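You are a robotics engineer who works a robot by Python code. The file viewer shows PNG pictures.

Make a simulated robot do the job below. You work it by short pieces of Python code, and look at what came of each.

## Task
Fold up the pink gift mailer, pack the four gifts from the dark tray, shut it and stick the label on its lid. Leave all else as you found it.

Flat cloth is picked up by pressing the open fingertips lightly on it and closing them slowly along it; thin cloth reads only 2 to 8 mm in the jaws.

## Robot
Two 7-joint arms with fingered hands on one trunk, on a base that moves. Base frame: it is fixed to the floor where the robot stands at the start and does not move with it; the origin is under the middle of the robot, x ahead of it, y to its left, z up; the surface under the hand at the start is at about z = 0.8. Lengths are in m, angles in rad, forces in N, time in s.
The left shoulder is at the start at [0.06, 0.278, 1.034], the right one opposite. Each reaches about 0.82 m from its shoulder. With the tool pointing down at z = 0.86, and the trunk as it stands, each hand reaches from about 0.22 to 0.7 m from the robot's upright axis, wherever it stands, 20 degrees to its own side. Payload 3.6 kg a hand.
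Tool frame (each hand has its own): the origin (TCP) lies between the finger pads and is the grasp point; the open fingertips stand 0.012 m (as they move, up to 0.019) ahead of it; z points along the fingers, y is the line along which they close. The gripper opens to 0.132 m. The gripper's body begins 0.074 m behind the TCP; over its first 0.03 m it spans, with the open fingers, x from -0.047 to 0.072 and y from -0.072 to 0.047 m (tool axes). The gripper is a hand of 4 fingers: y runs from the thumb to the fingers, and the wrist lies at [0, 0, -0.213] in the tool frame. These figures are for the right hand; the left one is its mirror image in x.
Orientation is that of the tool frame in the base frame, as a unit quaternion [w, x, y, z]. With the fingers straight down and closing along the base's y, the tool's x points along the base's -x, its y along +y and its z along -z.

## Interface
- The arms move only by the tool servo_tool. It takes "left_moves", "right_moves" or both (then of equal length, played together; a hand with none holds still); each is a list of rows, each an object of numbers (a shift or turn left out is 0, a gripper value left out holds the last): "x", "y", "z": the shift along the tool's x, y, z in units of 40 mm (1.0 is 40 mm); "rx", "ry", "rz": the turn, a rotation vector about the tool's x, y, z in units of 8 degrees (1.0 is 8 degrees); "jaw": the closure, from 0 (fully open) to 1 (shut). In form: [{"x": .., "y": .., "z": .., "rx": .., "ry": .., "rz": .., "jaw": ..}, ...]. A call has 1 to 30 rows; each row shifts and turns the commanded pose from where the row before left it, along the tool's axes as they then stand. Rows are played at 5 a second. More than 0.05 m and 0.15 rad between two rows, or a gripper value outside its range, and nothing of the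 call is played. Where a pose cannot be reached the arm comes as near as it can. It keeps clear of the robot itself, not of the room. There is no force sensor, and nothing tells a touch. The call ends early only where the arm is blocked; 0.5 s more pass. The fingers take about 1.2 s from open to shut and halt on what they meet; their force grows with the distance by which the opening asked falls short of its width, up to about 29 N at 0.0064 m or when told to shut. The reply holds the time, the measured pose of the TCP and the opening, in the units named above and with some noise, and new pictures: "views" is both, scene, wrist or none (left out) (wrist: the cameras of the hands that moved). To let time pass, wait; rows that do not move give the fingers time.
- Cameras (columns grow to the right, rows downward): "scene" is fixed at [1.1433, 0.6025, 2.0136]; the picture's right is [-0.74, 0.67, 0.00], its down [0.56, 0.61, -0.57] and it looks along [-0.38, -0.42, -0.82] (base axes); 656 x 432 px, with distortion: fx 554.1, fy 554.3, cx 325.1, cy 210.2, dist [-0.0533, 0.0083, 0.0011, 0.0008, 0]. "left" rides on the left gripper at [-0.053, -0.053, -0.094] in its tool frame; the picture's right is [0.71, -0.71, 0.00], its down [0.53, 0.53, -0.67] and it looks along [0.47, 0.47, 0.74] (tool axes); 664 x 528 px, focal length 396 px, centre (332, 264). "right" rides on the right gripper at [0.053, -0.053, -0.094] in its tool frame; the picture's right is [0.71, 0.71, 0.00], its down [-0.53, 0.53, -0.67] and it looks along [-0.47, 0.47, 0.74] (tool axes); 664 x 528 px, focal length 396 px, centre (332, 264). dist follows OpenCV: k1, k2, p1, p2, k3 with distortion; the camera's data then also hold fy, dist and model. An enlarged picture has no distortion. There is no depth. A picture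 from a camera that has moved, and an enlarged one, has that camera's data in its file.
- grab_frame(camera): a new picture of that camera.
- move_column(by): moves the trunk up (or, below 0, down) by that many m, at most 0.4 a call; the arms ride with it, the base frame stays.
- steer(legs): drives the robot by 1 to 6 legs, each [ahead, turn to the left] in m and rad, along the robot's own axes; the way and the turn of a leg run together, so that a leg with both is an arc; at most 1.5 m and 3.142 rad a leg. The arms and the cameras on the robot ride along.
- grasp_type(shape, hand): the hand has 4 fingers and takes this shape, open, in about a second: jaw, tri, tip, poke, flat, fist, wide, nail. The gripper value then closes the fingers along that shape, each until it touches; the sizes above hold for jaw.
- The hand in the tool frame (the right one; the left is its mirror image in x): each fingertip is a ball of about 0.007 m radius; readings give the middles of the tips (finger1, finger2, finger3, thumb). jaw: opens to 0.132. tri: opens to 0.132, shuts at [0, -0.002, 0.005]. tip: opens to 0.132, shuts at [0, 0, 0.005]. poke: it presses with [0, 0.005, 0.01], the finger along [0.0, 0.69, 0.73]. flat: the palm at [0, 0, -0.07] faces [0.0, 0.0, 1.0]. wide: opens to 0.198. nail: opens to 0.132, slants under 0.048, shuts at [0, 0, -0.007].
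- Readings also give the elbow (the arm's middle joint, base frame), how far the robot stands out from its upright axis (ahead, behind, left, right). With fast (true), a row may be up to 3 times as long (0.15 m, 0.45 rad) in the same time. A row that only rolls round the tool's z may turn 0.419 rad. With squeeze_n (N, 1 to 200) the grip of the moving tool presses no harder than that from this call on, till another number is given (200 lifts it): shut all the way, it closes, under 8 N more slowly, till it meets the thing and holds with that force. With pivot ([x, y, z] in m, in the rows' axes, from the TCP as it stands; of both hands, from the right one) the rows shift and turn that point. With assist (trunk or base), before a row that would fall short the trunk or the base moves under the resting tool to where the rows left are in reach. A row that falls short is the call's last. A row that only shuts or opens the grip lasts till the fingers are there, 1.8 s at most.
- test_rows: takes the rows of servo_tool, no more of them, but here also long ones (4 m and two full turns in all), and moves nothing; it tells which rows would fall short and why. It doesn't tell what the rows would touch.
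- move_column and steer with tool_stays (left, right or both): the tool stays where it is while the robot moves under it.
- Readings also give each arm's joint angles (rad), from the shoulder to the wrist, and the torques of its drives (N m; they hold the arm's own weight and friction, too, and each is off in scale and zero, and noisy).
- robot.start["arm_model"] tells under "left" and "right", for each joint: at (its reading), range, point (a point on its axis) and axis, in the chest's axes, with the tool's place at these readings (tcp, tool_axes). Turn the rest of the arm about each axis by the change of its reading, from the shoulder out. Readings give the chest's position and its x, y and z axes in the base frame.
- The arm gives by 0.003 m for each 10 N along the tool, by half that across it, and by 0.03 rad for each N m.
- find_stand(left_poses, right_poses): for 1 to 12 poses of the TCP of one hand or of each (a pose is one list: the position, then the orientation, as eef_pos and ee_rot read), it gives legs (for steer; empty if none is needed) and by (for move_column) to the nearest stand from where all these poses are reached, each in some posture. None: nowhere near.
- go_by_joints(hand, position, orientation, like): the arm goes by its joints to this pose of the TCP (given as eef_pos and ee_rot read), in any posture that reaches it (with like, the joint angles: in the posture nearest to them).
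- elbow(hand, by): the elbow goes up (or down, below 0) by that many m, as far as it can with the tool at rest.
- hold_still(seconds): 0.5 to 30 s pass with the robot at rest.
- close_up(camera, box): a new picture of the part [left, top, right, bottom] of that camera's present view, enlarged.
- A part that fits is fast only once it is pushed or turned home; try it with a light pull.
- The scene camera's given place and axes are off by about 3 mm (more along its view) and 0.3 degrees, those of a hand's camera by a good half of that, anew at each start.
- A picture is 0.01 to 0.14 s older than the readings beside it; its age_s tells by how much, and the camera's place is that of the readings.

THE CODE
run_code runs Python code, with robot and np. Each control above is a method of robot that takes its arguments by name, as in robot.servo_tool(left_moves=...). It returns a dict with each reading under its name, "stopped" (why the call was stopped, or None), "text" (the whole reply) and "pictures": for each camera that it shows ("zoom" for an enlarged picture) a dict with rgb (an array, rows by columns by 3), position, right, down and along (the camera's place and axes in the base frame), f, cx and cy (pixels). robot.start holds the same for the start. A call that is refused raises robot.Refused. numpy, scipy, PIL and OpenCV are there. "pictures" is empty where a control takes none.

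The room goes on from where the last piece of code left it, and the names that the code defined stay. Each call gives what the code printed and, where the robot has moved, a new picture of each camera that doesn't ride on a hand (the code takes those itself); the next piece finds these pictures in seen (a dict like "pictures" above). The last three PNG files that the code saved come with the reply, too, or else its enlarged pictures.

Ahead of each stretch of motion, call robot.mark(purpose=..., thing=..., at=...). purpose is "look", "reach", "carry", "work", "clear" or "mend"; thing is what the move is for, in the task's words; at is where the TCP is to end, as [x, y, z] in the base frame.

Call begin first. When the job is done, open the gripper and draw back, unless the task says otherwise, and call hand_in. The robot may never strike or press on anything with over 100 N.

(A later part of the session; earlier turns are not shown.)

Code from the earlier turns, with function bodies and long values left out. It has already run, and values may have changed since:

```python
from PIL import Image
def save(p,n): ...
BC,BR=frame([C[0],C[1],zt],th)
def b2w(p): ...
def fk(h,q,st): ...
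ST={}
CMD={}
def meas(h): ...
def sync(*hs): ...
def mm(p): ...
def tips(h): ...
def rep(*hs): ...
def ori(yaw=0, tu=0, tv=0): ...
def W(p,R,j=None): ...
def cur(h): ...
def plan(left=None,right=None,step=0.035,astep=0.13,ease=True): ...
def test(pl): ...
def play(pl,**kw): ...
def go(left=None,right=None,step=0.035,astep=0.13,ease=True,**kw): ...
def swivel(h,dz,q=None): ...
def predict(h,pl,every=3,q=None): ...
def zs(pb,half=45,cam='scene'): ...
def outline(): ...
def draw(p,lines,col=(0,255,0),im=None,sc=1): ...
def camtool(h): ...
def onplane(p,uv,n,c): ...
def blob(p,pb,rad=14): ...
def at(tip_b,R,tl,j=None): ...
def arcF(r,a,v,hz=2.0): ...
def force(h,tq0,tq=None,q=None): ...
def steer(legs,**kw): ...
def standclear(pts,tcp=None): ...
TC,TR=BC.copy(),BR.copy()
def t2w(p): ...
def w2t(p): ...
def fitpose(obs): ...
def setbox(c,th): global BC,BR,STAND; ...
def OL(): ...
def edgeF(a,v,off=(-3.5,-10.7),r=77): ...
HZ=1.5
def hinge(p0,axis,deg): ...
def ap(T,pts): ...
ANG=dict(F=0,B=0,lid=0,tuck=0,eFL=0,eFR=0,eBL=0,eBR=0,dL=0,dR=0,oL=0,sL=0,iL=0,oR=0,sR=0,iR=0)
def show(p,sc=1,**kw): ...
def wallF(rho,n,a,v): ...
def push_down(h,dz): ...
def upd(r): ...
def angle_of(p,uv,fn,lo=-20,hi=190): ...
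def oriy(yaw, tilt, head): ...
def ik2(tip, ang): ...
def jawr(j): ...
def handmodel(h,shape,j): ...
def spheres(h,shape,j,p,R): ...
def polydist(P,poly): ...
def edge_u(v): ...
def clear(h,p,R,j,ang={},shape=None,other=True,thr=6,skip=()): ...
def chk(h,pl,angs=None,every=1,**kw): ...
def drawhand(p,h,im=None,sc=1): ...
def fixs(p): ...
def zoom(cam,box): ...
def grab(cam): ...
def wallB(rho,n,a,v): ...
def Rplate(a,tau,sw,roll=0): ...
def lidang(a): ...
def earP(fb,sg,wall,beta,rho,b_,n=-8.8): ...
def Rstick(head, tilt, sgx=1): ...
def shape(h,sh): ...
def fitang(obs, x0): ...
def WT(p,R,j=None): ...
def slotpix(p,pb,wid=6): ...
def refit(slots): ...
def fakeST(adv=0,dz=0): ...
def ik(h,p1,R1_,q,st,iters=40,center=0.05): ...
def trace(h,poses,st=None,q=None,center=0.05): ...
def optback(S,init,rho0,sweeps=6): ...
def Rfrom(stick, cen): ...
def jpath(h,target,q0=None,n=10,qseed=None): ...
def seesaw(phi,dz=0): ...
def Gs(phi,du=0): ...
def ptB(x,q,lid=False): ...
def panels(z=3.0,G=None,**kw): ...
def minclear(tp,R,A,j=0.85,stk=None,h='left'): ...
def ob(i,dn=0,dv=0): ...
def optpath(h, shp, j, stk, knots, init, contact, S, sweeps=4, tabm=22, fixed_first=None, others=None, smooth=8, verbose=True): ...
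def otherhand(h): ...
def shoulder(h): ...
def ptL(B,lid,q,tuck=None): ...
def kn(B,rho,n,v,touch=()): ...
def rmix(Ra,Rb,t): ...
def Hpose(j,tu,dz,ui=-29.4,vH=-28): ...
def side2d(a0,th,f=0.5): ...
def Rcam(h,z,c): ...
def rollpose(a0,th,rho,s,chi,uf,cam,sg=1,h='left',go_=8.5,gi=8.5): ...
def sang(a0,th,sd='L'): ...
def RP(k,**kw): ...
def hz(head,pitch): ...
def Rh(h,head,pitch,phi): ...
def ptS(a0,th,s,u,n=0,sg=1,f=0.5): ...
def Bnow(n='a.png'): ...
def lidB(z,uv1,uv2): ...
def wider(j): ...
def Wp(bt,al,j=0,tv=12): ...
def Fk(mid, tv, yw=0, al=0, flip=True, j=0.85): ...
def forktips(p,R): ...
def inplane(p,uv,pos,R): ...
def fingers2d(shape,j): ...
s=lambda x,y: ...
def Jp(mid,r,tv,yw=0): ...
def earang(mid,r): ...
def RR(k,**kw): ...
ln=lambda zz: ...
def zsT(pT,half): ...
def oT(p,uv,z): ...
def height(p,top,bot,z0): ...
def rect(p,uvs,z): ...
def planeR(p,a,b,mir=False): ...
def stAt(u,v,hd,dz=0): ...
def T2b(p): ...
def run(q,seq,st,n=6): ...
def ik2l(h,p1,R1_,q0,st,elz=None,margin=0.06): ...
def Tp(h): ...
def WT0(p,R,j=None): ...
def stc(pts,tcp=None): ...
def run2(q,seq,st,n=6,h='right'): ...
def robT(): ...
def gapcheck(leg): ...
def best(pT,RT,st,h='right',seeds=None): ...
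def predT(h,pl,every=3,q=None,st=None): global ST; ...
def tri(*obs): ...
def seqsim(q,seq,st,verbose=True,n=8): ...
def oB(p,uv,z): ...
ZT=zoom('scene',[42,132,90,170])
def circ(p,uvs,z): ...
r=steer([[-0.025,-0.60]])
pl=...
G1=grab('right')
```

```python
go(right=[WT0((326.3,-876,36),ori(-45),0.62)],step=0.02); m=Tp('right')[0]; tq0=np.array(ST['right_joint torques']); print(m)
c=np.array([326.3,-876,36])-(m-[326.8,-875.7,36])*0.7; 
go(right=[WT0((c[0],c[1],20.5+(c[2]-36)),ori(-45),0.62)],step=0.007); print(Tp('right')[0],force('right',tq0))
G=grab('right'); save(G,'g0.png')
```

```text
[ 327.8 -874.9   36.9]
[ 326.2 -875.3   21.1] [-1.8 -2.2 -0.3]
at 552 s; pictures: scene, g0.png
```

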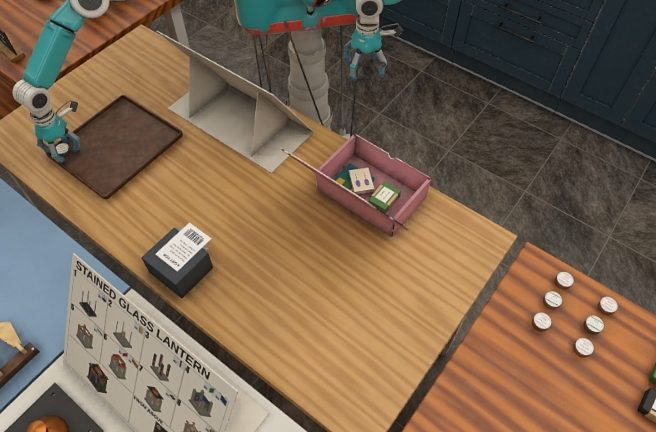

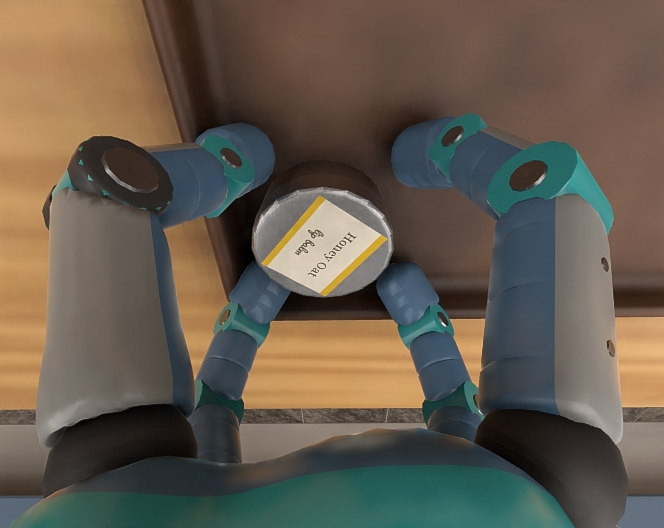

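```python
p,R=CMD['right']; p=p+TR@np.array([0.5,-0.8,-1.0])/1000
play({'right':[(p,R,0.63),(p,R,1.0)]},squeeze_n=10); print(ST['right_finger_gap'],ST['right_fingertips'],Tp('right')[0])
ZTIN=Tp('right')[0][2]
robot.mark(purpose='carry',thing='lip balm tin gift into the mailer',at=list(map(float,b2w([0,0.042,0.043]))))
go(right=[WT0((324,-872,45),ori(-45)),WT0((318,-860,80),ori(-45))],step=0.015); print(ST['right_finger_gap'],ST['right_fingertips'],Tp('right')[0])
G=grab('right'); save(G,'g0.png')
```

```text
0.0355 [[0.0256, 0.0005, 0.0048], [0.0005, 0.0268, 0.0049], [-0.0253, -0.0004, 0.0049], [-0.0002, -0.0245, 0.0045]] [ 326.6 -878.1   19.4]
0.0363 [[0.0241, -0.0001, 0.0045], [0.0006, 0.0252, 0.0043], [-0.0253, -0.0004, 0.0049], [-0.0002, -0.0245, 0.0045]] [ 317.9 -860.5   79.9]
at 556 s; pictures: scene, g0.png
```

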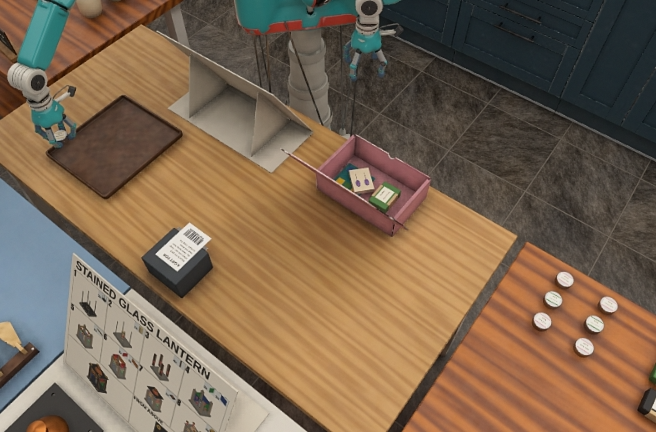

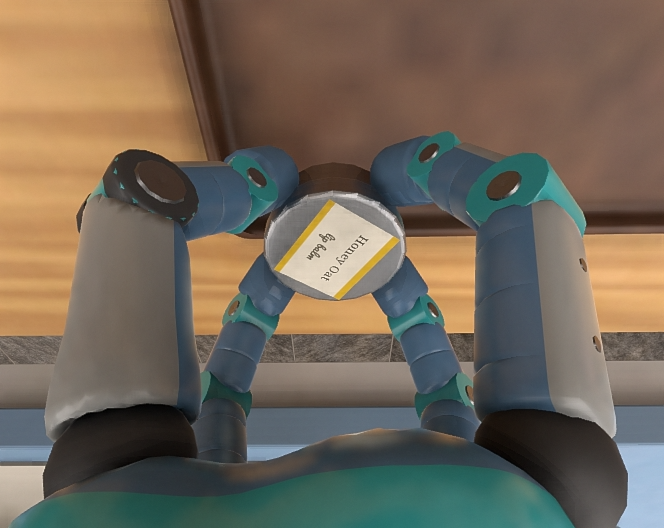

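```python
print(HZ)
for j in (0.6,0.8,0.92,1.0): print(j,np.round(fingers2d('jaw',j)[0],0).tolist())
```

```text
1.5
0.6 [[37.0, -95.0], [54.0, -36.0], [41.0, -11.0], [33.0, 5.0]]
0.8 [[37.0, -95.0], [44.0, -34.0], [30.0, -9.0], [20.0, 5.0]]
0.92 [[37.0, -95.0], [36.0, -34.0], [24.0, -8.0], [12.0, 5.0]]
1.0 [[37.0, -95.0], [28.0, -35.0], [19.0, -7.0], [7.0, 5.0]]
at 556 s; pictures: none, as the robot has not moved
```

```python
def lidfr(th,B=84):
    H=np.array([79+79*np.cos(np.radians(B)),0,HZ+79*np.sin(np.radians(B))]); t=np.radians(th)
    return H,np.array([-np.cos(t),0,np.sin(t)]),np.array([-np.sin(t),0,-np.cos(t)])
def angs(th,al=0,tau=0,B=84,**k): return dict(B=B,lid=180-th-B,dL=al,dR=al,tuck=tau,**k)
def flap(h,th,al,rho=108,b=44,lam=22,mu=0,cam='m',B=84,n=0,back=0):
    H,r,nn=lidfr(th,B); sg=1 if h=='left' else -1; o=np.array([0,sg,0.]); a=np.radians(al)
    bb=np.cos(a)*o+np.sin(a)*nn; m=-np.sin(a)*o+np.cos(a)*nn
    z=-(np.cos(np.radians(lam))*r+np.sin(np.radians(lam))*bb); z=np.cos(np.radians(mu))*z-np.sin(np.radians(mu))*m
    R=Rcam(h,z,{'m':m,'-m':-m,'b':bb,'-b':-bb}[cam]); tp=H+113*o+rho*r+b*bb+n*m
    return tp-R[:,2]*(5+back),R
for cam in ('m','-m','b'):
  for lam in (15,30):
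    print(cam,lam)
    for th,al,mu in [(121,0,20),(95,0,0),(95,45,0),(95,95,0),(70,92,0),(48,90,0)]:
        pR,RR=flap('right',th,al,lam=lam,cam=cam,mu=mu); pL,RL=flap('left',th,al,lam=lam,cam=cam,mu=mu)
        c=clear('right',pR,RR,0.92,angs(th,al),shape='jaw',other=(pL,RL,0.92),thr=12)
        print('  ',th,al,pR.round(),'wrist',(pR-213*RR[:,2]).round(),{k:v for k,v in c.items() if not k.startswith('dR')},min([v for k,v in c.items() if k.startswith('dR') and k[-1] not in 'Td']+[99]))
```

```text
m 15
   121 0 [ 144. -158.  177.] wrist [ 181. -210.  381.] {} 2.0
   95 0 [  97. -158.  192.] wrist [ 115. -213.  397.] {} 7.6
   95 45 [  65. -145.  195.] wrist [  44. -184.  404.] {} 7.6
   95 95 [  52. -109.  196.] wrist [  15. -104.  406.] {} 7.6
   70 92 [   6. -111.  171.] wrist [-116. -109.  345.] {} 7.6
   48 90 [ -22. -113.  134.] wrist [-201. -113.  250.] {} 7.6
m 30
   121 0 [ 144. -159.  177.] wrist [ 170. -259.  363.] {} 2.1
   95 0 [  97. -160.  192.] wrist [ 113. -266.  376.] {'stand:body': 6.2} 7.6
   95 45 [  64. -146.  195.] wrist [   5. -221.  385.] {} 7.6
   95 95 [  51. -109.  196.] wrist [ -39. -100.  389.] {'hand:cam': 11.9} 7.6
   70 92 [   5. -111.  170.] wrist [-158. -108.  307.] {} 7.6
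   48 90 [ -22. -113.  132.] wrist [-225. -113.  198.] {} 7.6
-m 15
   121 0 [ 144. -158.  177.] wrist [ 181. -210.  381.] {} 2.0
   95 0 [  97. -158.  192.] wrist [ 115. -213.  397.] {} 7.6
   95 45 [  65. -145.  195.] wrist [  44. -184.  404.] {} 7.6
   95 95 [  52. -109.  196.] wrist [  15. -104.  406.] {} 7.6
   70 92 [   6. -111.  171.] wrist [-116. -109.  345.] {} 7.6
   48 90 [ -22. -113.  134.] wrist [-201. -113.  250.] {} 7.6
-m 30
   121 0 [ 144. -159.  177.] wrist [ 170. -259.  363.] {} 2.1
   95 0 [  97. -160.  192.] wrist [ 113. -266.  376.] {'stand:body': 6.2} 7.6
   95 45 [  64. -146.  195.] wrist [   5. -221.  385.] {'stand:cam': 5.0} 7.6
   95 95 [  51. -109.  196.] wrist [ -39. -100.  389.] {} 7.6
   70 92 [   5. -111.  170.] wrist [-158. -108.  307.] {} 7.6
   48 90 [ -22. -113.  132.] wrist [-225. -113.  198.] {} 7.6
b 15
   121 0 [ 144. -158.  177.] wrist [ 181. -210.  381.] {} 0.3
   95 0 [  97. -158.  192.] wrist [ 115. -213.  397.] {'stand:cam': 3.8} 7.6
   95 45 [  65. -145.  195.] wrist [  44. -184.  404.] {} 7.6
   95 95 [  52. -109.  196.] wrist [  15. -104.  406.] {} 7.6
   70 92 [   6. -111.  171.] wrist [-116. -109.  345.] {} 7.6
   48 90 [ -22. -113.  134.] wrist [-201. -113.  250.] {} 7.6
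b 30
   121 0 [ 144. -159.  177.] wrist [ 170. -259.  363.] {} -1.3
   95 0 [  97. -160.  192.] wrist [ 113. -266.  376.] {'stand:cam': 8.7, 'stand:body': 6.2} 7.6
   95 45 [  64. -146.  195.] wrist [   5. -221.  385.] {} 7.6
   95 95 [  51. -109.  196.] wrist [ -39. -100.  389.] {} 7.6
   70 92 [   5. -111.  170.] wrist [-158. -108.  307.] {} 7.6
   48 90 [ -22. -113.  132.] wrist [-225. -113.  198.] {} 7.6
at 556 s; pictures: none, as the robot has not moved
```

```python
def iksim(h,poses,st,q,n=4,v=True):
    p,R,_,_=fk(h,q,st); W_=[]
    for name,(pb,Rb) in poses:
        p1=b2w(np.array(pb)/1000); R1=BR@Rb; em=0; worst=1e9
        for t in np.linspace(0,1,n+1)[1:]:
            q,e,pts=ik2l(h,p+(p1-p)*t,rmix(R,R1,t),q,st,margin=0.03); em=max(em,e); worst=min(worst,stc(pts))
        p,R=p1,R1
        if v: print('  ',name,q.round(2),'err %.0f'%em,'elbow',mm(pts[3]).round(),'stand %.0f'%worst)
    return q
qL=np.array(ST['left_joint angles']); qR=np.array([1.94,1.13,-1.76,1.57,2.03,-1.45,0.4])
for uu in (-450,-500):
  st=stAt(uu,-90,0); print('stand',uu)
  for h,q in(('right',qR),('left',qL)):
    print(h); iksim(h,[((th,al),flap(h,th,al,lam=12,mu=mu,back=bk)) for th,al,mu,bk in [(121,0,20,60),(121,0,20,0),(95,0,0,0),(95,45,0,0),(95,95,0,0),(70,92,0,0),(48,90,0,0),(48,90,0,60)]],st,q)
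```

```text
stand -450
right
   (121, 0) [ 1.71  0.85 -1.65  1.37  2.16 -1.36  0.04] err 0 elbow [ -26. -394.  490.] stand 201
   (121, 0) [ 1.64  0.82 -1.69  1.42  2.11 -1.24  0.08] err 0 elbow [ -19. -391.  465.] stand 153
   (95, 0) [ 1.69  0.97 -1.7   1.77  1.98 -1.1   0.21] err 0 elbow [ -43. -427.  490.] stand 150
   (95, 45) [ 1.85  0.97 -1.84  2.01  1.78 -0.94  1.29] err 0 elbow [ -51. -416.  529.] stand 150
   (95, 95) [ 2.03  0.74 -1.96  2.01  1.77 -0.95  2.38] err 0 elbow [ -37. -338.  567.] stand 175
   (70, 92) [ 1.63  0.71 -1.66  2.43  0.91 -1.52  2.97] err 0 elbow [  -7. -362.  454.] stand 178
   (48, 90) [ 1.28  0.53 -1.82  2.48  0.21 -1.98  2.97] err 13 elbow [ -12. -345.  326.] stand 104
   (48, 90) [ 1.33  0.48 -1.75  2.48  0.35 -1.98  2.97] err 67 elbow [  -5. -324.  338.] stand 104
left
   (121, 0) [ 1.81  0.82 -1.81  1.36  2.29 -1.28 -0.01] err 0 elbow [-26. 387. 512.] stand 423
   (121, 0) [ 1.74  0.78 -1.85  1.41  2.23 -1.15  0.03] err 0 elbow [-17. 382. 487.] stand 486
   (95, 0) [ 1.83  0.92 -1.88  1.76  2.1  -0.98  0.16] err 0 elbow [-41. 415. 520.] stand 483
   (95, 45) [ 2.07  0.87 -2.11  2.    1.96 -0.73  1.22] err 0 elbow [-55. 383. 577.] stand 458
   (95, 95) [ 2.29  0.56 -2.26  1.98  2.06 -0.65  2.23] err 0 elbow [-64. 278. 622.] stand 394
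   (70, 92) [ 1.62  0.68 -1.64  2.41  0.92 -1.54  2.97] err 0 elbow [ -4. 362. 449.] stand 397
   (48, 90) [ 1.28  0.51 -1.8   2.47  0.23 -1.98  2.97] err 14 elbow [-11. 347. 326.] stand 425
   (48, 90) [ 1.34  0.47 -1.73  2.48  0.37 -1.98  2.97] err 64 elbow [ -4. 328. 340.] stand 433
stand -500
right
   (121, 0) [ 1.68  0.7  -1.63  1.02  2.17 -1.47 -0.12] err 0 elbow [ -58. -353.  472.] stand 193
   (121, 0) [ 1.61  0.68 -1.65  1.09  2.13 -1.35 -0.08] err 0 elbow [ -54. -354.  446.] stand 145
   (95, 0) [ 1.66  0.88 -1.66  1.52  2.03 -1.17  0.06] err 0 elbow [ -78. -404.  476.] stand 146
   (95, 45) [ 1.82  0.91 -1.83  1.8   1.87 -0.98  1.12] err 0 elbow [ -89. -402.  518.] stand 150
   (95, 95) [ 2.01  0.7  -1.99  1.81  1.87 -0.95  2.18] err 0 elbow [ -81. -327.  559.] stand 175
   (70, 92) [ 1.88  0.71 -1.92  2.28  0.97 -1.19  2.97] err 0 elbow [ -68. -340.  522.] stand 217
   (48, 90) [ 1.36  0.57 -1.81  2.4   0.27 -1.86  2.97] err 0 elbow [ -57. -349.  354.] stand 157
   (48, 90) [ 1.37  0.53 -1.73  2.48  0.37 -1.98  2.97] err 27 elbow [ -53. -334.  355.] stand 153
left
   (121, 0) [ 1.76  0.67 -1.79  1.01  2.31 -1.41 -0.15] err 0 elbow [-58. 348. 489.] stand 430
   (121, 0) [ 1.69  0.65 -1.81  1.08  2.27 -1.28 -0.12] err 0 elbow [-53. 348. 464.] stand 486
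   (95, 0) [ 1.78  0.84 -1.84  1.51  2.16 -1.07  0.01] err 0 elbow [-76. 394. 502.] stand 483
   (95, 45) [ 2.01  0.82 -2.08  1.79  2.07 -0.8   1.04] err 0 elbow [-92. 374. 560.] stand 458
   (95, 95) [ 2.23  0.54 -2.28  1.78  2.18 -0.71  2.03] err 0 elbow [-101.  276.  604.] stand 394
   (70, 92) [ 1.87  0.68 -1.9   2.26  0.98 -1.2   2.97] err 0 elbow [-65. 342. 519.] stand 397
   (48, 90) [ 1.36  0.54 -1.8   2.38  0.29 -1.87  2.97] err 0 elbow [-55. 349. 352.] stand 425
   (48, 90) [ 1.37  0.52 -1.72  2.48  0.38 -1.98  2.97] err 24 elbow [-52. 338. 356.] stand 446
at 556 s; pictures: none, as the robot has not moved
```

```python
seq=[(121,0,14,60,10),(121,0,14,0,10),(118,20,8,0,10),(114,45,0,0,8),(105,102,0,0,4),(80,102,0,0,4),(55,100,0,0,4),(55,90,0,0,4),(55,90,0,45,4)]
for th,al,mu,bk,lam in seq:
    pR,RR=flap('right',th,al,rho=106,b=50,lam=lam,cam='b',mu=mu,back=bk); pL,RL=flap('left',th,al,rho=106,b=50,lam=lam,cam='b',mu=mu,back=bk)
    c=clear('right',pR,RR,0.92,angs(th,al),shape='jaw',other=(pL,RL,0.92),thr=25)
    print('  ',th,al,pR.round(),{k:v for k,v in c.items() if not k.startswith('dR')},min([v for k,v in c.items() if k.startswith('dR') and k[-1] not in 'Td']+[99]))
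qR2=np.array([1.94,1.13,-1.76,1.57,2.03,-1.45,-0.6])
for uu,dz in ((-470,0),(-490,0),(-470,0.06)):
  st=stAt(uu,-90,0,dz); print('stand',uu,dz)
  for h,q in(('right',qR2),):
    iksim(h,[((th,al),flap(h,th,al,rho=106,b=50,lam=lam,mu=mu,back=bk,cam='b')) for th,al,mu,bk,lam in seq],st,q)
```

```text
121 0 [ 160. -174.  232.] {} 99
   121 0 [ 143. -164.  176.] {'lid:f2p': 24.0} 3.2
   118 20 [ 123. -161.  186.] {'tuck:body': 24.1} 5.2
   114 45 [ 100. -149.  196.] {'tuck:body': 18.2} 7.6
   105 102 [  68. -103.  200.] {'lid:f1m': 14.0, 'lid:f1p': 10.9, 'lid:f1d': 24.1, 'tuck:body': 7.4, 'tuck:f1m': 17.7, 'tuck:f1p': 12.3} 7.6
   80 102 [  19. -103.  181.] {'lid:f1m': 14.0, 'lid:f1p': 10.9, 'lid:f1d': 24.1, 'tuck:body': 7.4, 'tuck:f1m': 17.7, 'tuck:f1p': 12.3} 7.6
   55 100 [ -17. -104.  143.] {'lid:f1m': 15.0, 'lid:f1p': 12.0, 'lid:f1d': 24.8, 'tuck:body': 7.6, 'tuck:f1m': 18.6, 'tuck:f1p': 13.4} 7.6
   55 90 [ -18. -113.  142.] {'lid:f1m': 19.6, 'lid:f1p': 16.8, 'tuck:body': 8.5, 'tuck:f1m': 22.6, 'tuck:f1p': 18.0} 7.6
   55 90 [ -46. -113.  177.] {'tuck:body': 21.3, 'tuck:f1m': 22.7, 'tuck:f1p': 19.9} 24.0
stand -470 0
   (121, 0) [ 1.62  0.7  -1.5   1.04  2.1  -1.61 -1.7 ] err 0 elbow [ -26. -359.  454.] stand 184
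   (121, 0) [ 1.53  0.7  -1.53  1.15  2.06 -1.48 -1.65] err 0 elbow [ -27. -367.  429.] stand 141
   (118, 20) [ 1.6   0.73 -1.59  1.27  2.08 -1.47 -1.23] err 0 elbow [ -29. -370.  448.] stand 144
   (114, 45) [ 1.66  0.75 -1.65  1.37  2.14 -1.44 -0.72] err 0 elbow [ -32. -369.  466.] stand 155
   (105, 102) [ 1.87  0.66 -1.84  1.56  2.15 -1.24  0.46] err 0 elbow [ -34. -326.  519.] stand 168
   (80, 102) [ 2.02  0.71 -1.96  2.13  1.5  -0.94  1.21] err 0 elbow [ -52. -330.  562.] stand 203
   (55, 100) [ 2.01  0.4  -2.13  2.41  0.78 -1.28  2.06] err 0 elbow [ -36. -240.  534.] stand 225
   (55, 90) [ 2.05  0.39 -2.18  2.44  0.73 -1.24  1.95] err 0 elbow [ -40. -236.  544.] stand 238
   (55, 90) [ 2.84 -0.23 -2.42  2.48  0.4  -0.59  2.97] err 10 elbow [-239.  -30.  612.] stand 253
stand -490 0
   (121, 0) [ 1.62  0.62 -1.51  0.86  2.11 -1.65 -1.79] err 0 elbow [ -40. -334.  449.] stand 180
   (121, 0) [ 1.54  0.64 -1.53  1.    2.07 -1.52 -1.73] err 0 elbow [ -41. -347.  424.] stand 138
   (118, 20) [ 1.6   0.68 -1.59  1.13  2.09 -1.5  -1.3 ] err 0 elbow [ -44. -353.  444.] stand 141
   (114, 45) [ 1.66  0.7  -1.65  1.24  2.15 -1.47 -0.79] err 0 elbow [ -46. -355.  462.] stand 152
   (105, 102) [ 1.86  0.63 -1.85  1.46  2.17 -1.27  0.4 ] err 0 elbow [ -50. -317.  513.] stand 167
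   (80, 102) [ 2.01  0.71 -1.97  2.06  1.54 -0.93  1.13] err 0 elbow [ -71. -330.  558.] stand 203
   (55, 100) [ 1.98  0.45 -2.12  2.36  0.77 -1.26  1.97] err 0 elbow [ -53. -259.  530.] stand 227
   (55, 90) [ 2.02  0.45 -2.18  2.39  0.73 -1.21  1.85] err 0 elbow [ -57. -256.  540.] stand 238
   (55, 90) [ 2.65 -0.02 -2.44  2.48  0.55 -0.71  2.63] err 0 elbow [-197.  -82.  630.] stand 249
stand -470 0.06
   (121, 0) [ 1.53  0.67 -1.53  1.03  2.07 -1.51 -1.73] err 0 elbow [ -23. -357.  483.] stand 198
   (121, 0) [ 1.45  0.65 -1.56  1.1   2.02 -1.4  -1.69] err 0 elbow [ -24. -359.  456.] stand 151
   (118, 20) [ 1.51  0.68 -1.62  1.22  2.03 -1.38 -1.26] err 0 elbow [ -25. -364.  475.] stand 154
   (114, 45) [ 1.56  0.7  -1.68  1.33  2.09 -1.35 -0.75] err 0 elbow [ -26. -364.  493.] stand 163
   (105, 102) [ 1.77  0.6  -1.88  1.53  2.07 -1.16  0.48] err 0 elbow [ -22. -319.  543.] stand 175
   (80, 102) [ 1.89  0.62 -2.02  2.09  1.32 -0.91  1.33] err 0 elbow [ -32. -316.  579.] stand 208
   (55, 100) [ 1.85  0.3  -2.21  2.3   0.64 -1.33  2.11] err 0 elbow [ -20. -228.  533.] stand 225
   (55, 90) [ 1.89  0.28 -2.27  2.33  0.61 -1.29  2.01] err 0 elbow [ -23. -221.  543.] stand 234
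   (55, 90) [ 2.    0.26 -2.21  2.46  0.69 -1.33  2.09] err 0 elbow [ -36. -202.  577.] stand 244
at 556 s; pictures: none, as the robot has not moved
```

```python
pl=plan(right=[WT0((285,-800,150),ori(-30)),WT0((180,-630,265),ori(0)),WT0((40,-505,325),ori(30))],step=0.035)
predT('right',pl,5); test(pl)
play(pl); print(Tp('right')[0],ST['right_finger_gap'])
assert abs(ST['right_finger_gap']-0.036)<0.004 and ST['stopped'] is None
r=steer([[0.0,0.80],[0.48,0.0],[0.0,-1.658]]); print(r['stopped'],robT()); rep('right','left'); print(Tp('right')[0])
G=grab('right'); save(G,'g0.png')
```

```text
0 [ 313. -850.   90.] elbow [  66. -892.  448.] q [ 1.09  1.69 -1.86  1.1   2.23 -0.98 -0.57] err 0 stand 174 tcp-stand 357
5 [ 250. -743.  187.] elbow [  39. -919.  492.] q [ 1.4   1.86 -1.74  1.6   1.88 -1.22 -0.43] err 0 stand 201 tcp-stand 287
10 [ 176. -627.  266.] elbow [  54. -888.  505.] q [ 1.59  1.76 -1.58  1.84  1.85 -1.45 -0.36] err 0 stand 203 tcp-stand 207
15 [  64. -526.  314.] elbow [  75. -815.  524.] q [ 1.74  1.52 -1.47  2.02  1.93 -1.55 -0.3 ] err 0 stand 206 tcp-stand 106
17 [  40. -505.  324.] elbow [  77. -792.  529.] q [ 1.78  1.44 -1.45  2.03  1.96 -1.56 -0.3 ] err 0 stand 208 tcp-stand 92
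right 18 rows: every row is in reach
[  40.4 -505.1  323.3] 0.0357
None (np.float64(-494.1), np.float64(-50.5), np.float64(-2.2))
t 569.8 stopped None
right [  -9.6 -285.6  324. ] z [-0. -0. -1.] y [ 0.37  0.93 -0.  ] gap 0.0366  err [ 5.8 -5.6 -1. ] rot 0.3 elbow [-211. -491.  531.]
   q [1.794, 1.45, -1.463, 2.025, 1.963, -1.564, -0.298] tq [7.73, 1.36, 7.27, -1.4, 0.01, -0.02, 0.03]
   tips [[-32.0, -276.8, 319.5], [-0.2, -262.4, 320.0], [12.6, -293.8, 319.0], [-17.7, -307.2, 319.5]]
left [-90.6 145.1 173. ] z [ 0. -0. -1.] y [-0.74 -0.68 -0.  ] gap 0.0924  err [ 2.8 -2.5  1. ] rot 0.5 elbow [-58. 391. 540.]
   q [1.918, 0.78, -1.826, 2.297, 1.662, -1.012, -0.574] tq [10.24, 3.55, 4.94, -0.7, 0.19, -0.08, -0.05]
   tips [[-126.0, 183.6, 168.3], [-129.8, 108.8, 166.3], [-55.1, 106.0, 168.5], [-52.4, 180.1, 167.2]]
[-112.6 -375.6  324. ]
at 570 s; pictures: scene, g0.png
```

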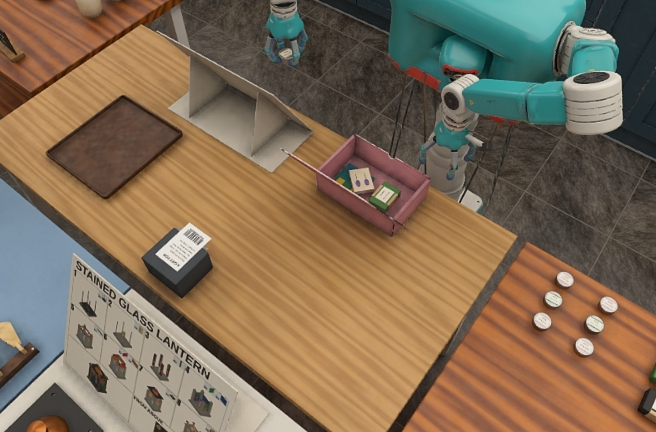

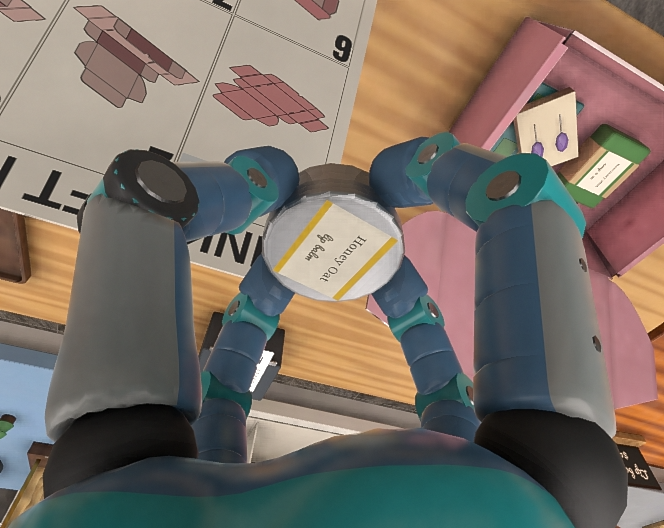

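```python
Z=zs((70,0,110),85); im=draw(Z,[v for k,v in panels(**ANG).items() if k in('lid','tuck','dL','dR','B','F','sL','sR')]); Image.fromarray(im).save('z.png')
im=draw(G,[v for k,v in panels(**ANG).items() if k in('lid','tuck','dL','dR','B','F','sL','sR')],sc=1.5); Image.fromarray(im).save('g0.png')
GL=grab('left'); im=draw(GL,[v for k,v in panels(**ANG).items() if k in('lid','tuck','dL','dR','B','F','sL','sR')]); Image.fromarray(im).save('g1.png')
```

```text
at 570 s; pictures: z.png, g0.png, g1.png
```

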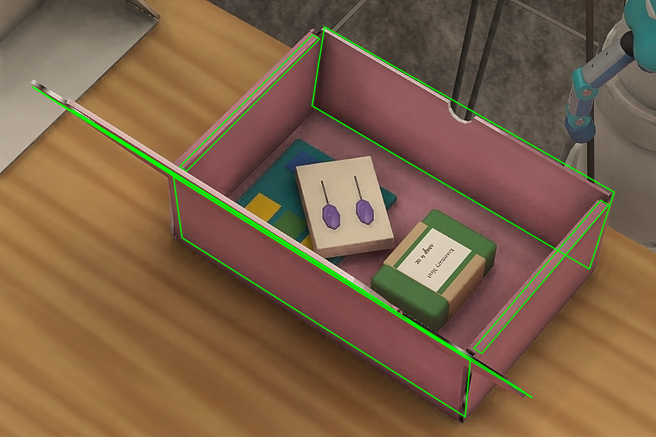

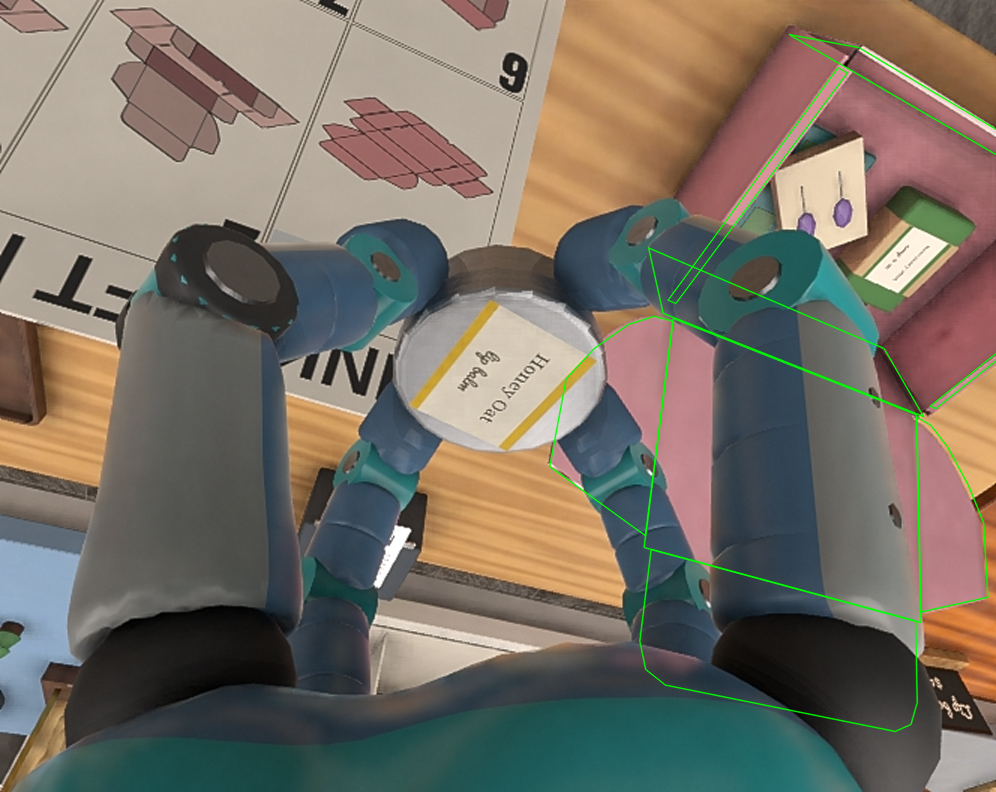

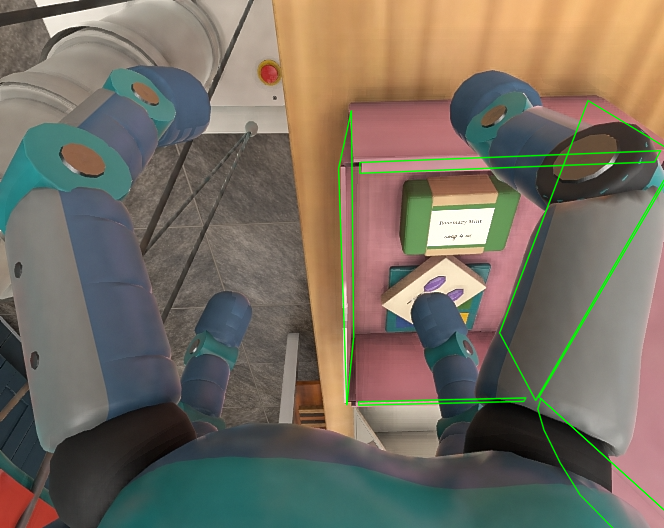

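```python
sync('left','right'); ANG['lid']=-24
pLw,RLw=flap('left',120,0,rho=106,b=50,lam=10,mu=22,cam='b',back=60)
pl=plan(right=[W((-5,-130,300),ori(5)),W((0,10,200),ori(35)),W((1.4,42,120),ori(45)),W((1.4,42.4,54),ori(45))],left=[W((-40,200,225),rmix(cur('left')[1],RLw,0.55),0.45),W((70,205,255),RLw,0.5)],step=0.035)
chk('right',pl,ANG,thr=15); chk('left',pl,ANG,thr=15); predict('right',pl,6); predict('left',pl,6); test(pl)
```

```text
0 [  -9. -269.  322.] elbow [-201. -486.  532.] q [ 1.79  1.41 -1.46  2.03  1.96 -1.54 -0.3 ] err 0 stand 281
6 [ -3. -83. 266.] elbow [ -82. -359.  514.] q [ 1.78  0.85 -1.45  1.94  1.85 -1.42 -0.44] err 0 stand 258
12 [  1.  41. 122.] elbow [ -41. -232.  420.] q [ 1.62  0.35 -1.58  1.61  1.61 -1.27 -0.83] err 0 stand 185
15 [ 1. 42. 54.] elbow [ -43. -221.  378.] q [ 1.51  0.28 -1.66  1.52  1.51 -1.18 -0.84] err 0 stand 158
0 [-87. 149. 177.] elbow [-59. 398. 539.] q [ 1.91  0.81 -1.83  2.3   1.67 -1.01 -0.6 ] err 0 stand 458
6 [-39. 200. 225.] elbow [-100.  476.  545.] q [ 1.9   1.09 -1.78  2.19  1.92 -1.09 -1.02] err 0 stand 518
12 [ 42. 204. 247.] elbow [-87. 467. 531.] q [ 1.84  1.04 -1.73  1.83  2.09 -1.21 -1.33] err 0 stand 530
15 [ 70. 205. 255.] elbow [-80. 459. 526.] q [ 1.82  1.   -1.71  1.69  2.13 -1.26 -1.42] err 0 stand 537
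left 16 rows: every row is in reach
right 16 rows: every row is in reach
at 570 s; pictures: scene
```

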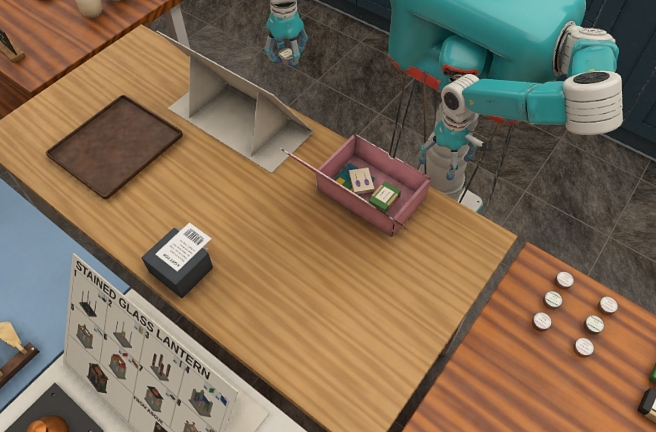

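```python
play(pl); rep('right','left'); tq0=np.array(ST['right_joint torques'])
G=grab('right'); save(G,'g0.png'); Z=zs((0,20,40),70); save(Z,'z.png')
```

```text
t 573.5 stopped None
right [-0.3 43.2 52.9] z [-0.  0. -1.] y [-0.71  0.71  0.  ] gap 0.0359  err [-1.7  0.8 -1.1] rot 0.2 elbow [ -43. -223.  375.]
   q [1.511, 0.281, -1.651, 1.525, 1.503, -1.187, -0.836] tq [10.47, 3.06, 7.17, 0.08, -0.11, 0.09, 0.01]
   tips [[-17.2, 26.1, 48.4], [-18.0, 60.7, 47.9], [16.0, 60.3, 47.9], [16.3, 27.1, 48.3]]
left [ 71.8 205.8 253.2] z [-0.13 -0.16 -0.98] y [-0.68 -0.7   0.21] gap 0.067  err [ 1.8  0.8 -1.8] rot 0.2 elbow [-78. 459. 524.]
   q [1.819, 1.002, -1.7, 1.681, 2.133, -1.271, -1.419] tq [12.33, 3.57, 6.34, -1.75, 0.12, 0.06, 0.07]
   tips [[42.0, 232.7, 247.9], [43.3, 177.1, 256.3], [99.8, 176.4, 248.9], [97.9, 232.9, 240.2]]
at 574 s; pictures: scene, g0.png, z.png
```

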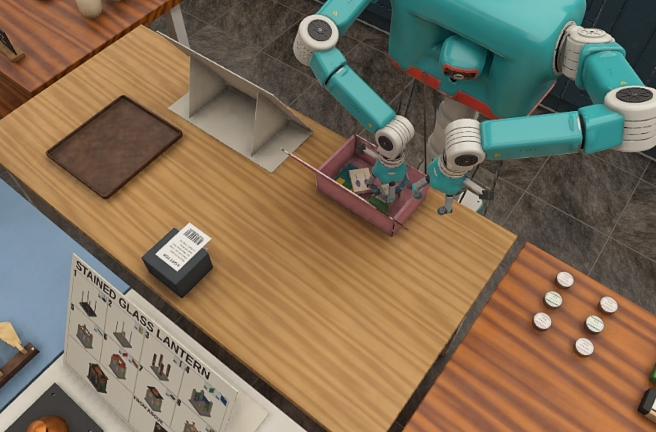

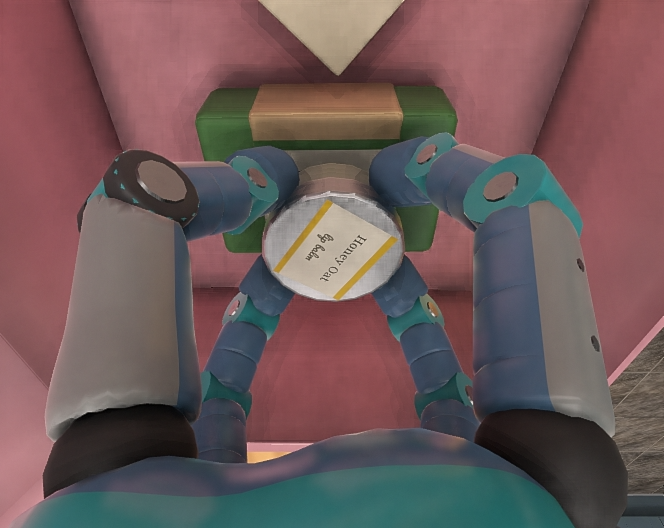

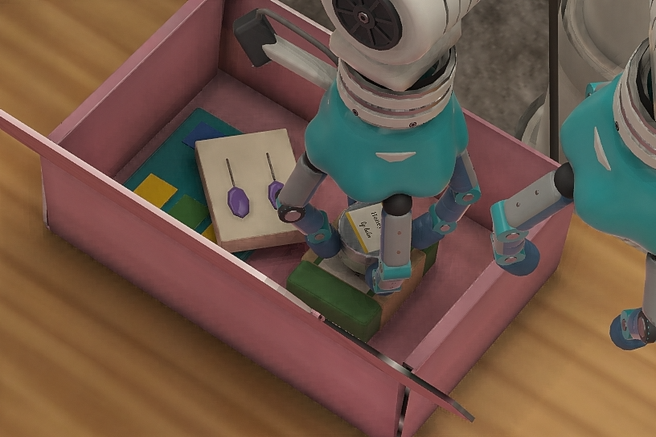

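```python
go(right=[W((2.4,42,41.5),ori(45))],step=0.006); print(mm(meas('right')[0]),force('right',tq0))
G=grab('right'); save(G,'g0.png')
```

```text
[ 2.  45.7 44. ] [ 0.2  1.3 -7.6]
at 575 s; pictures: scene, g0.png
```

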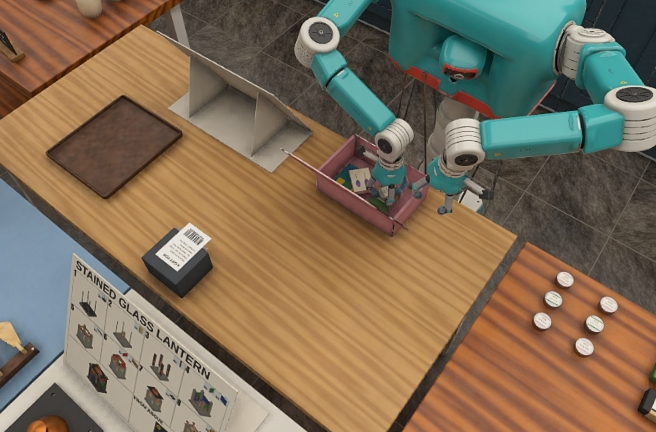

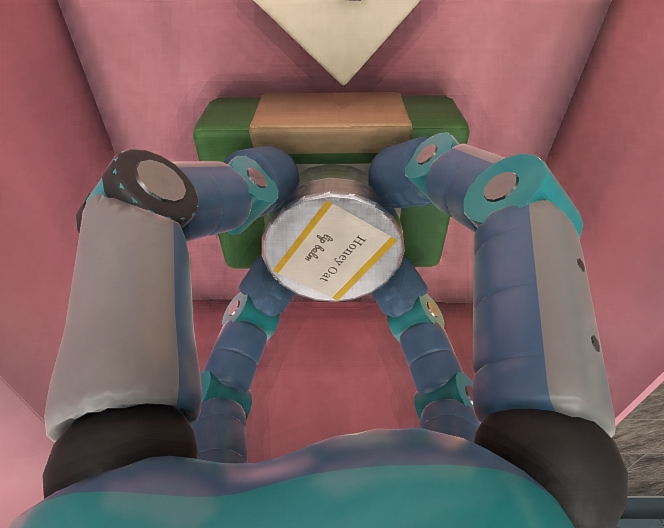

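```python
robot.mark(purpose='clear',thing='lip balm tin gift',at=list(map(float,b2w([0.005,0.03,0.14]))))
p,R=CMD['right']; play({'right':[(p+[0,0,0.0015],R,0.6)]}); print(ST['right_finger_gap'])
if ST['right_finger_gap']<0.043: p,R=CMD['right']; play({'right':[(p,R,0.6)]*2}); print(ST['right_finger_gap'])
go(right=[W((2,42,80),ori(45),0.6),W((4,30,140),ori(45),0.6)],step=0.03)
G=grab('right'); save(G,'g0.png')
def FW(h,th,al,j=None,**k):
    k={**dict(rho=106,b=50,lam=10,cam='b'),**k}; p,R=flap(h,th,al,**k); return W(p,R,j)
pR0,RR0=flap('right',120,0,rho=165,b=54,lam=10,mu=16,cam='b')
pl=plan(right=[W((30,-70,240),rmix(ori(45),RR0,0.4),0.6),W((115,-165,268),RR0,0.6),W(pR0,RR0,0.6)],left=[W((120,190,262),cur('left')[1],0.6),FW('left',120,0,0.6,rho=165,b=54,mu=16)],step=0.035)
chk('right',pl,ANG,thr=15); chk('left',pl,ANG,thr=15); predict('right',pl,6); predict('left',pl,6); test(pl)
```

```text
0.0414
0.0491
0 [  7.  19. 151.] elbow [ -42. -259.  436.] q [ 1.64  0.46 -1.53  1.68  1.66 -1.3  -0.87] err 0 stand 189
6 [  74. -119.  254.] elbow [ -74. -368.  469.] q [ 1.63  0.83 -1.38  1.52  1.97 -1.53 -1.37] err 0 stand 204
11 [ 171. -168.  228.] elbow [ -49. -308.  435.] q [ 1.59  0.61 -1.4   0.8   1.98 -1.68 -1.86] err 0 stand 170
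0 [ 75. 203. 256.] elbow [-77. 456. 522.] q [ 1.82  0.99 -1.7   1.66  2.14 -1.28 -1.42] err 0 stand 537
6 [136. 183. 252.] elbow [-47. 404. 500.] q [ 1.78  0.79 -1.68  1.28  2.19 -1.39 -1.58] err 0 stand 524
11 [171. 168. 228.] elbow [-28. 349. 463.] q [ 1.71  0.58 -1.67  0.88  2.23 -1.52 -1.74] err 0 stand 514
left 12 rows: every row is in reach
right 12 rows: every row is in reach
at 578 s; pictures: scene, g0.png
```

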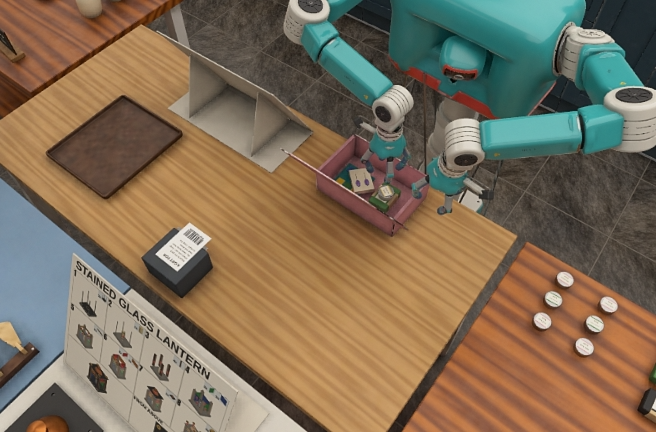

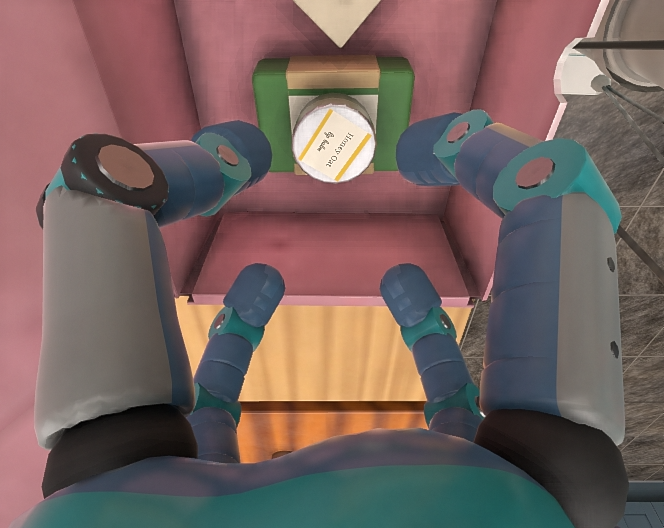

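```python
robot.mark(purpose='reach',thing="the mailer lid's dust flaps",at=list(map(float,FW('right',120,0,mu=16)[0])))
play(pl); rep('right','left')
LN=lambda A:[v for k,v in panels(z=1.5,**A).items() if k in('lid','tuck','dL','dR','B','F','sL','sR')]
def look(A=None,zc=(70,0,130),half=95):
    global GR,GL,Z
    A=A or ANG
    GR=grab('right'); Image.fromarray(draw(GR,LN(A))).save('gr.png'); GL=grab('left'); Image.fromarray(draw(GL,LN(A))).save('gl.png')
    Z=zs(zc,half); Image.fromarray(draw(Z,LN(A))).save('z.png')
look()
```

```text
t 580.9 stopped None
right [ 169.6 -167.   227.2] z [-0.24  0.16 -0.96] y [-0.66  0.69  0.28] gap 0.053  err [-1.4  0.8 -0.5] rot 0.3 elbow [ -52. -310.  440.]
   q [1.593, 0.609, -1.426, 0.812, 1.997, -1.67, -1.852] tq [13.55, 5.94, 5.09, -0.12, 0.05, -0.01, 0.04]
   tips [[144.4, -189.6, 224.8], [145.7, -142.7, 232.0], [193.0, -142.1, 220.0], [189.8, -189.3, 213.1]]
left [172.3 169.2 226.4] z [-0.24 -0.17 -0.96] y [-0.66 -0.7   0.29] gap 0.0531  err [ 1.4  1.4 -1.3] rot 0.3 elbow [-29. 344. 465.]
   q [1.709, 0.572, -1.679, 0.866, 2.236, -1.531, -1.754] tq [15.03, 6.42, 4.66, -1.72, 0.19, 0.01, 0.08]
   tips [[147.0, 191.9, 222.6], [149.2, 145.3, 231.8], [194.8, 144.2, 218.6], [193.4, 191.0, 212.5]]
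at 581 s; pictures: scene, gr.png, gl.png, z.png
```

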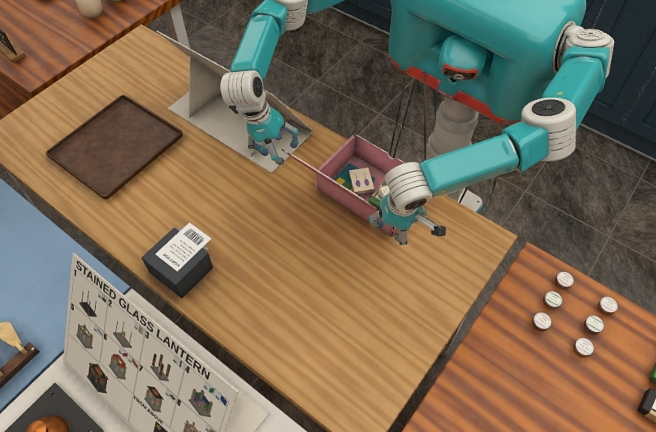

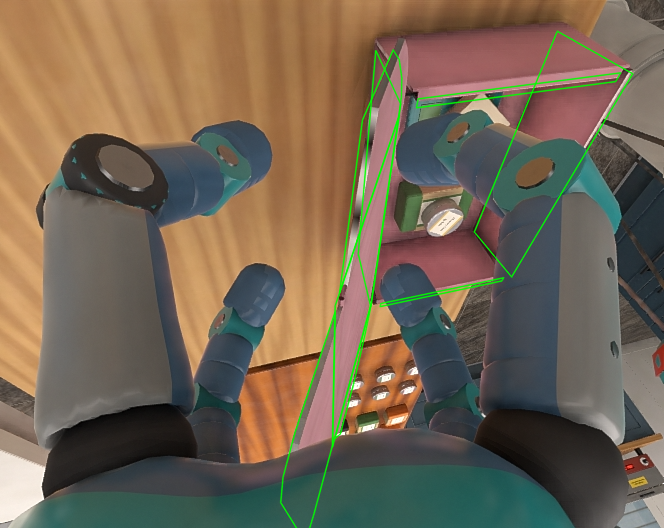

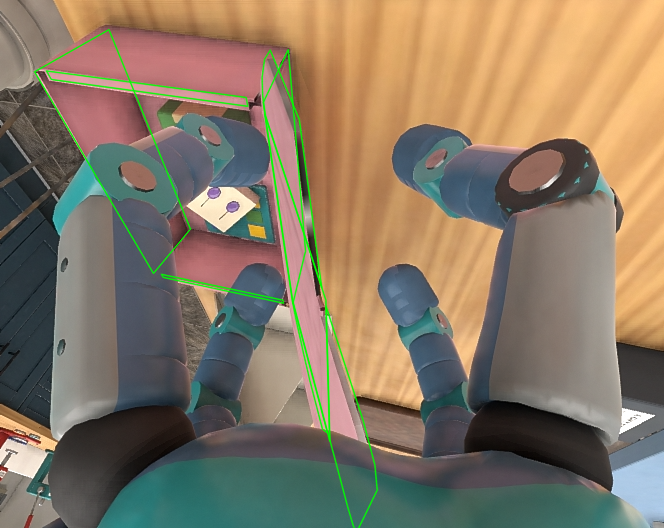

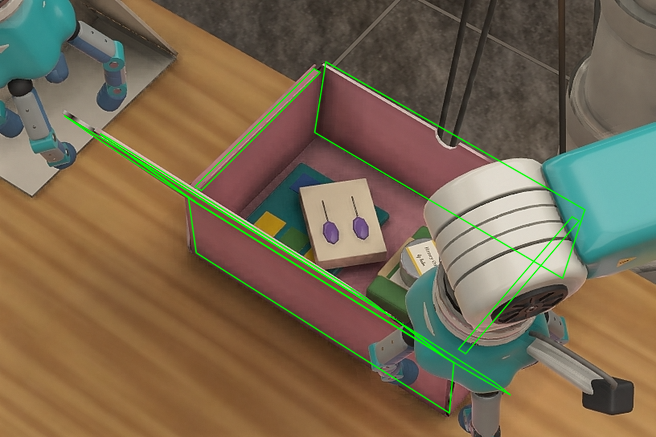

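```python
pl=plan(right=[FW('right',120,0,0.66,rho=130,b=52,mu=12),FW('right',120,0,0.74,mu=8)],left=[FW('left',120,0,0.66,rho=130,b=52,mu=12),FW('left',120,0,0.74,mu=8)],step=0.02)
chk('right',pl,ANG,thr=3); test(pl)
play(pl); tqR=np.array(ST['right_joint torques']); tqL=np.array(ST['left_joint torques'])
play({h:[(*CMD[h],1.0)] for h in('left','right')},squeeze_n=22)
rep('right','left'); print(ST['right_fingertips'],ST['left_fingertips']); print(force('right',tqR),force('left',tqL))
look()
```

```text
left 3 rows: every row is in reach
right 3 rows: every row is in reach
t 584.1 stopped None
right [ 140.1 -162.5  176.7] z [-0.37  0.17 -0.91] y [-0.61  0.7   0.38] gap 0.0022  err [-2.   1.3  0.3] rot 0.3 elbow [ -50. -305.  403.]
   q [1.494, 0.565, -1.421, 0.796, 2.012, -1.707, -1.84] tq [13.25, 5.35, 4.62, -0.87, -0.38, 0.51, 0.11]
   tips [[132.5, -168.1, 173.9], [132.7, -155.2, 176.6], [143.3, -157.0, 170.7], [141.4, -165.2, 169.0]]
left [143.8 162.9 177.1] z [-0.37 -0.17 -0.91] y [-0.61 -0.69  0.38] gap 0.0039  err [ 1.7 -0.9  0.7] rot 0.5 elbow [-25. 342. 427.]
   q [1.604, 0.527, -1.66, 0.852, 2.251, -1.566, -1.747] tq [14.13, 5.66, 4.4, -2.42, 0.04, 0.09, 0.02]
   tips [[136.1, 168.1, 173.9], [136.6, 156.4, 174.9], [146.7, 156.6, 171.1], [145.6, 167.7, 171.1]]
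[[0.0088, -0.0003, 0.0044], [0.0001, 0.0096, 0.0041], [-0.007, -0.0004, 0.0052], [-0.0002, -0.0056, 0.0061]] [[-0.0085, -0.0001, 0.0049], [-0.0001, 0.0081, 0.0058], [0.0074, 0.0003, 0.0055], [-0.0011, -0.0067, 0.004]]
[ 3.4  0.4 -3.5] [ 1.4  0.2 -1.6]
at 584 s; pictures: scene, gr.png, gl.png, z.png
```

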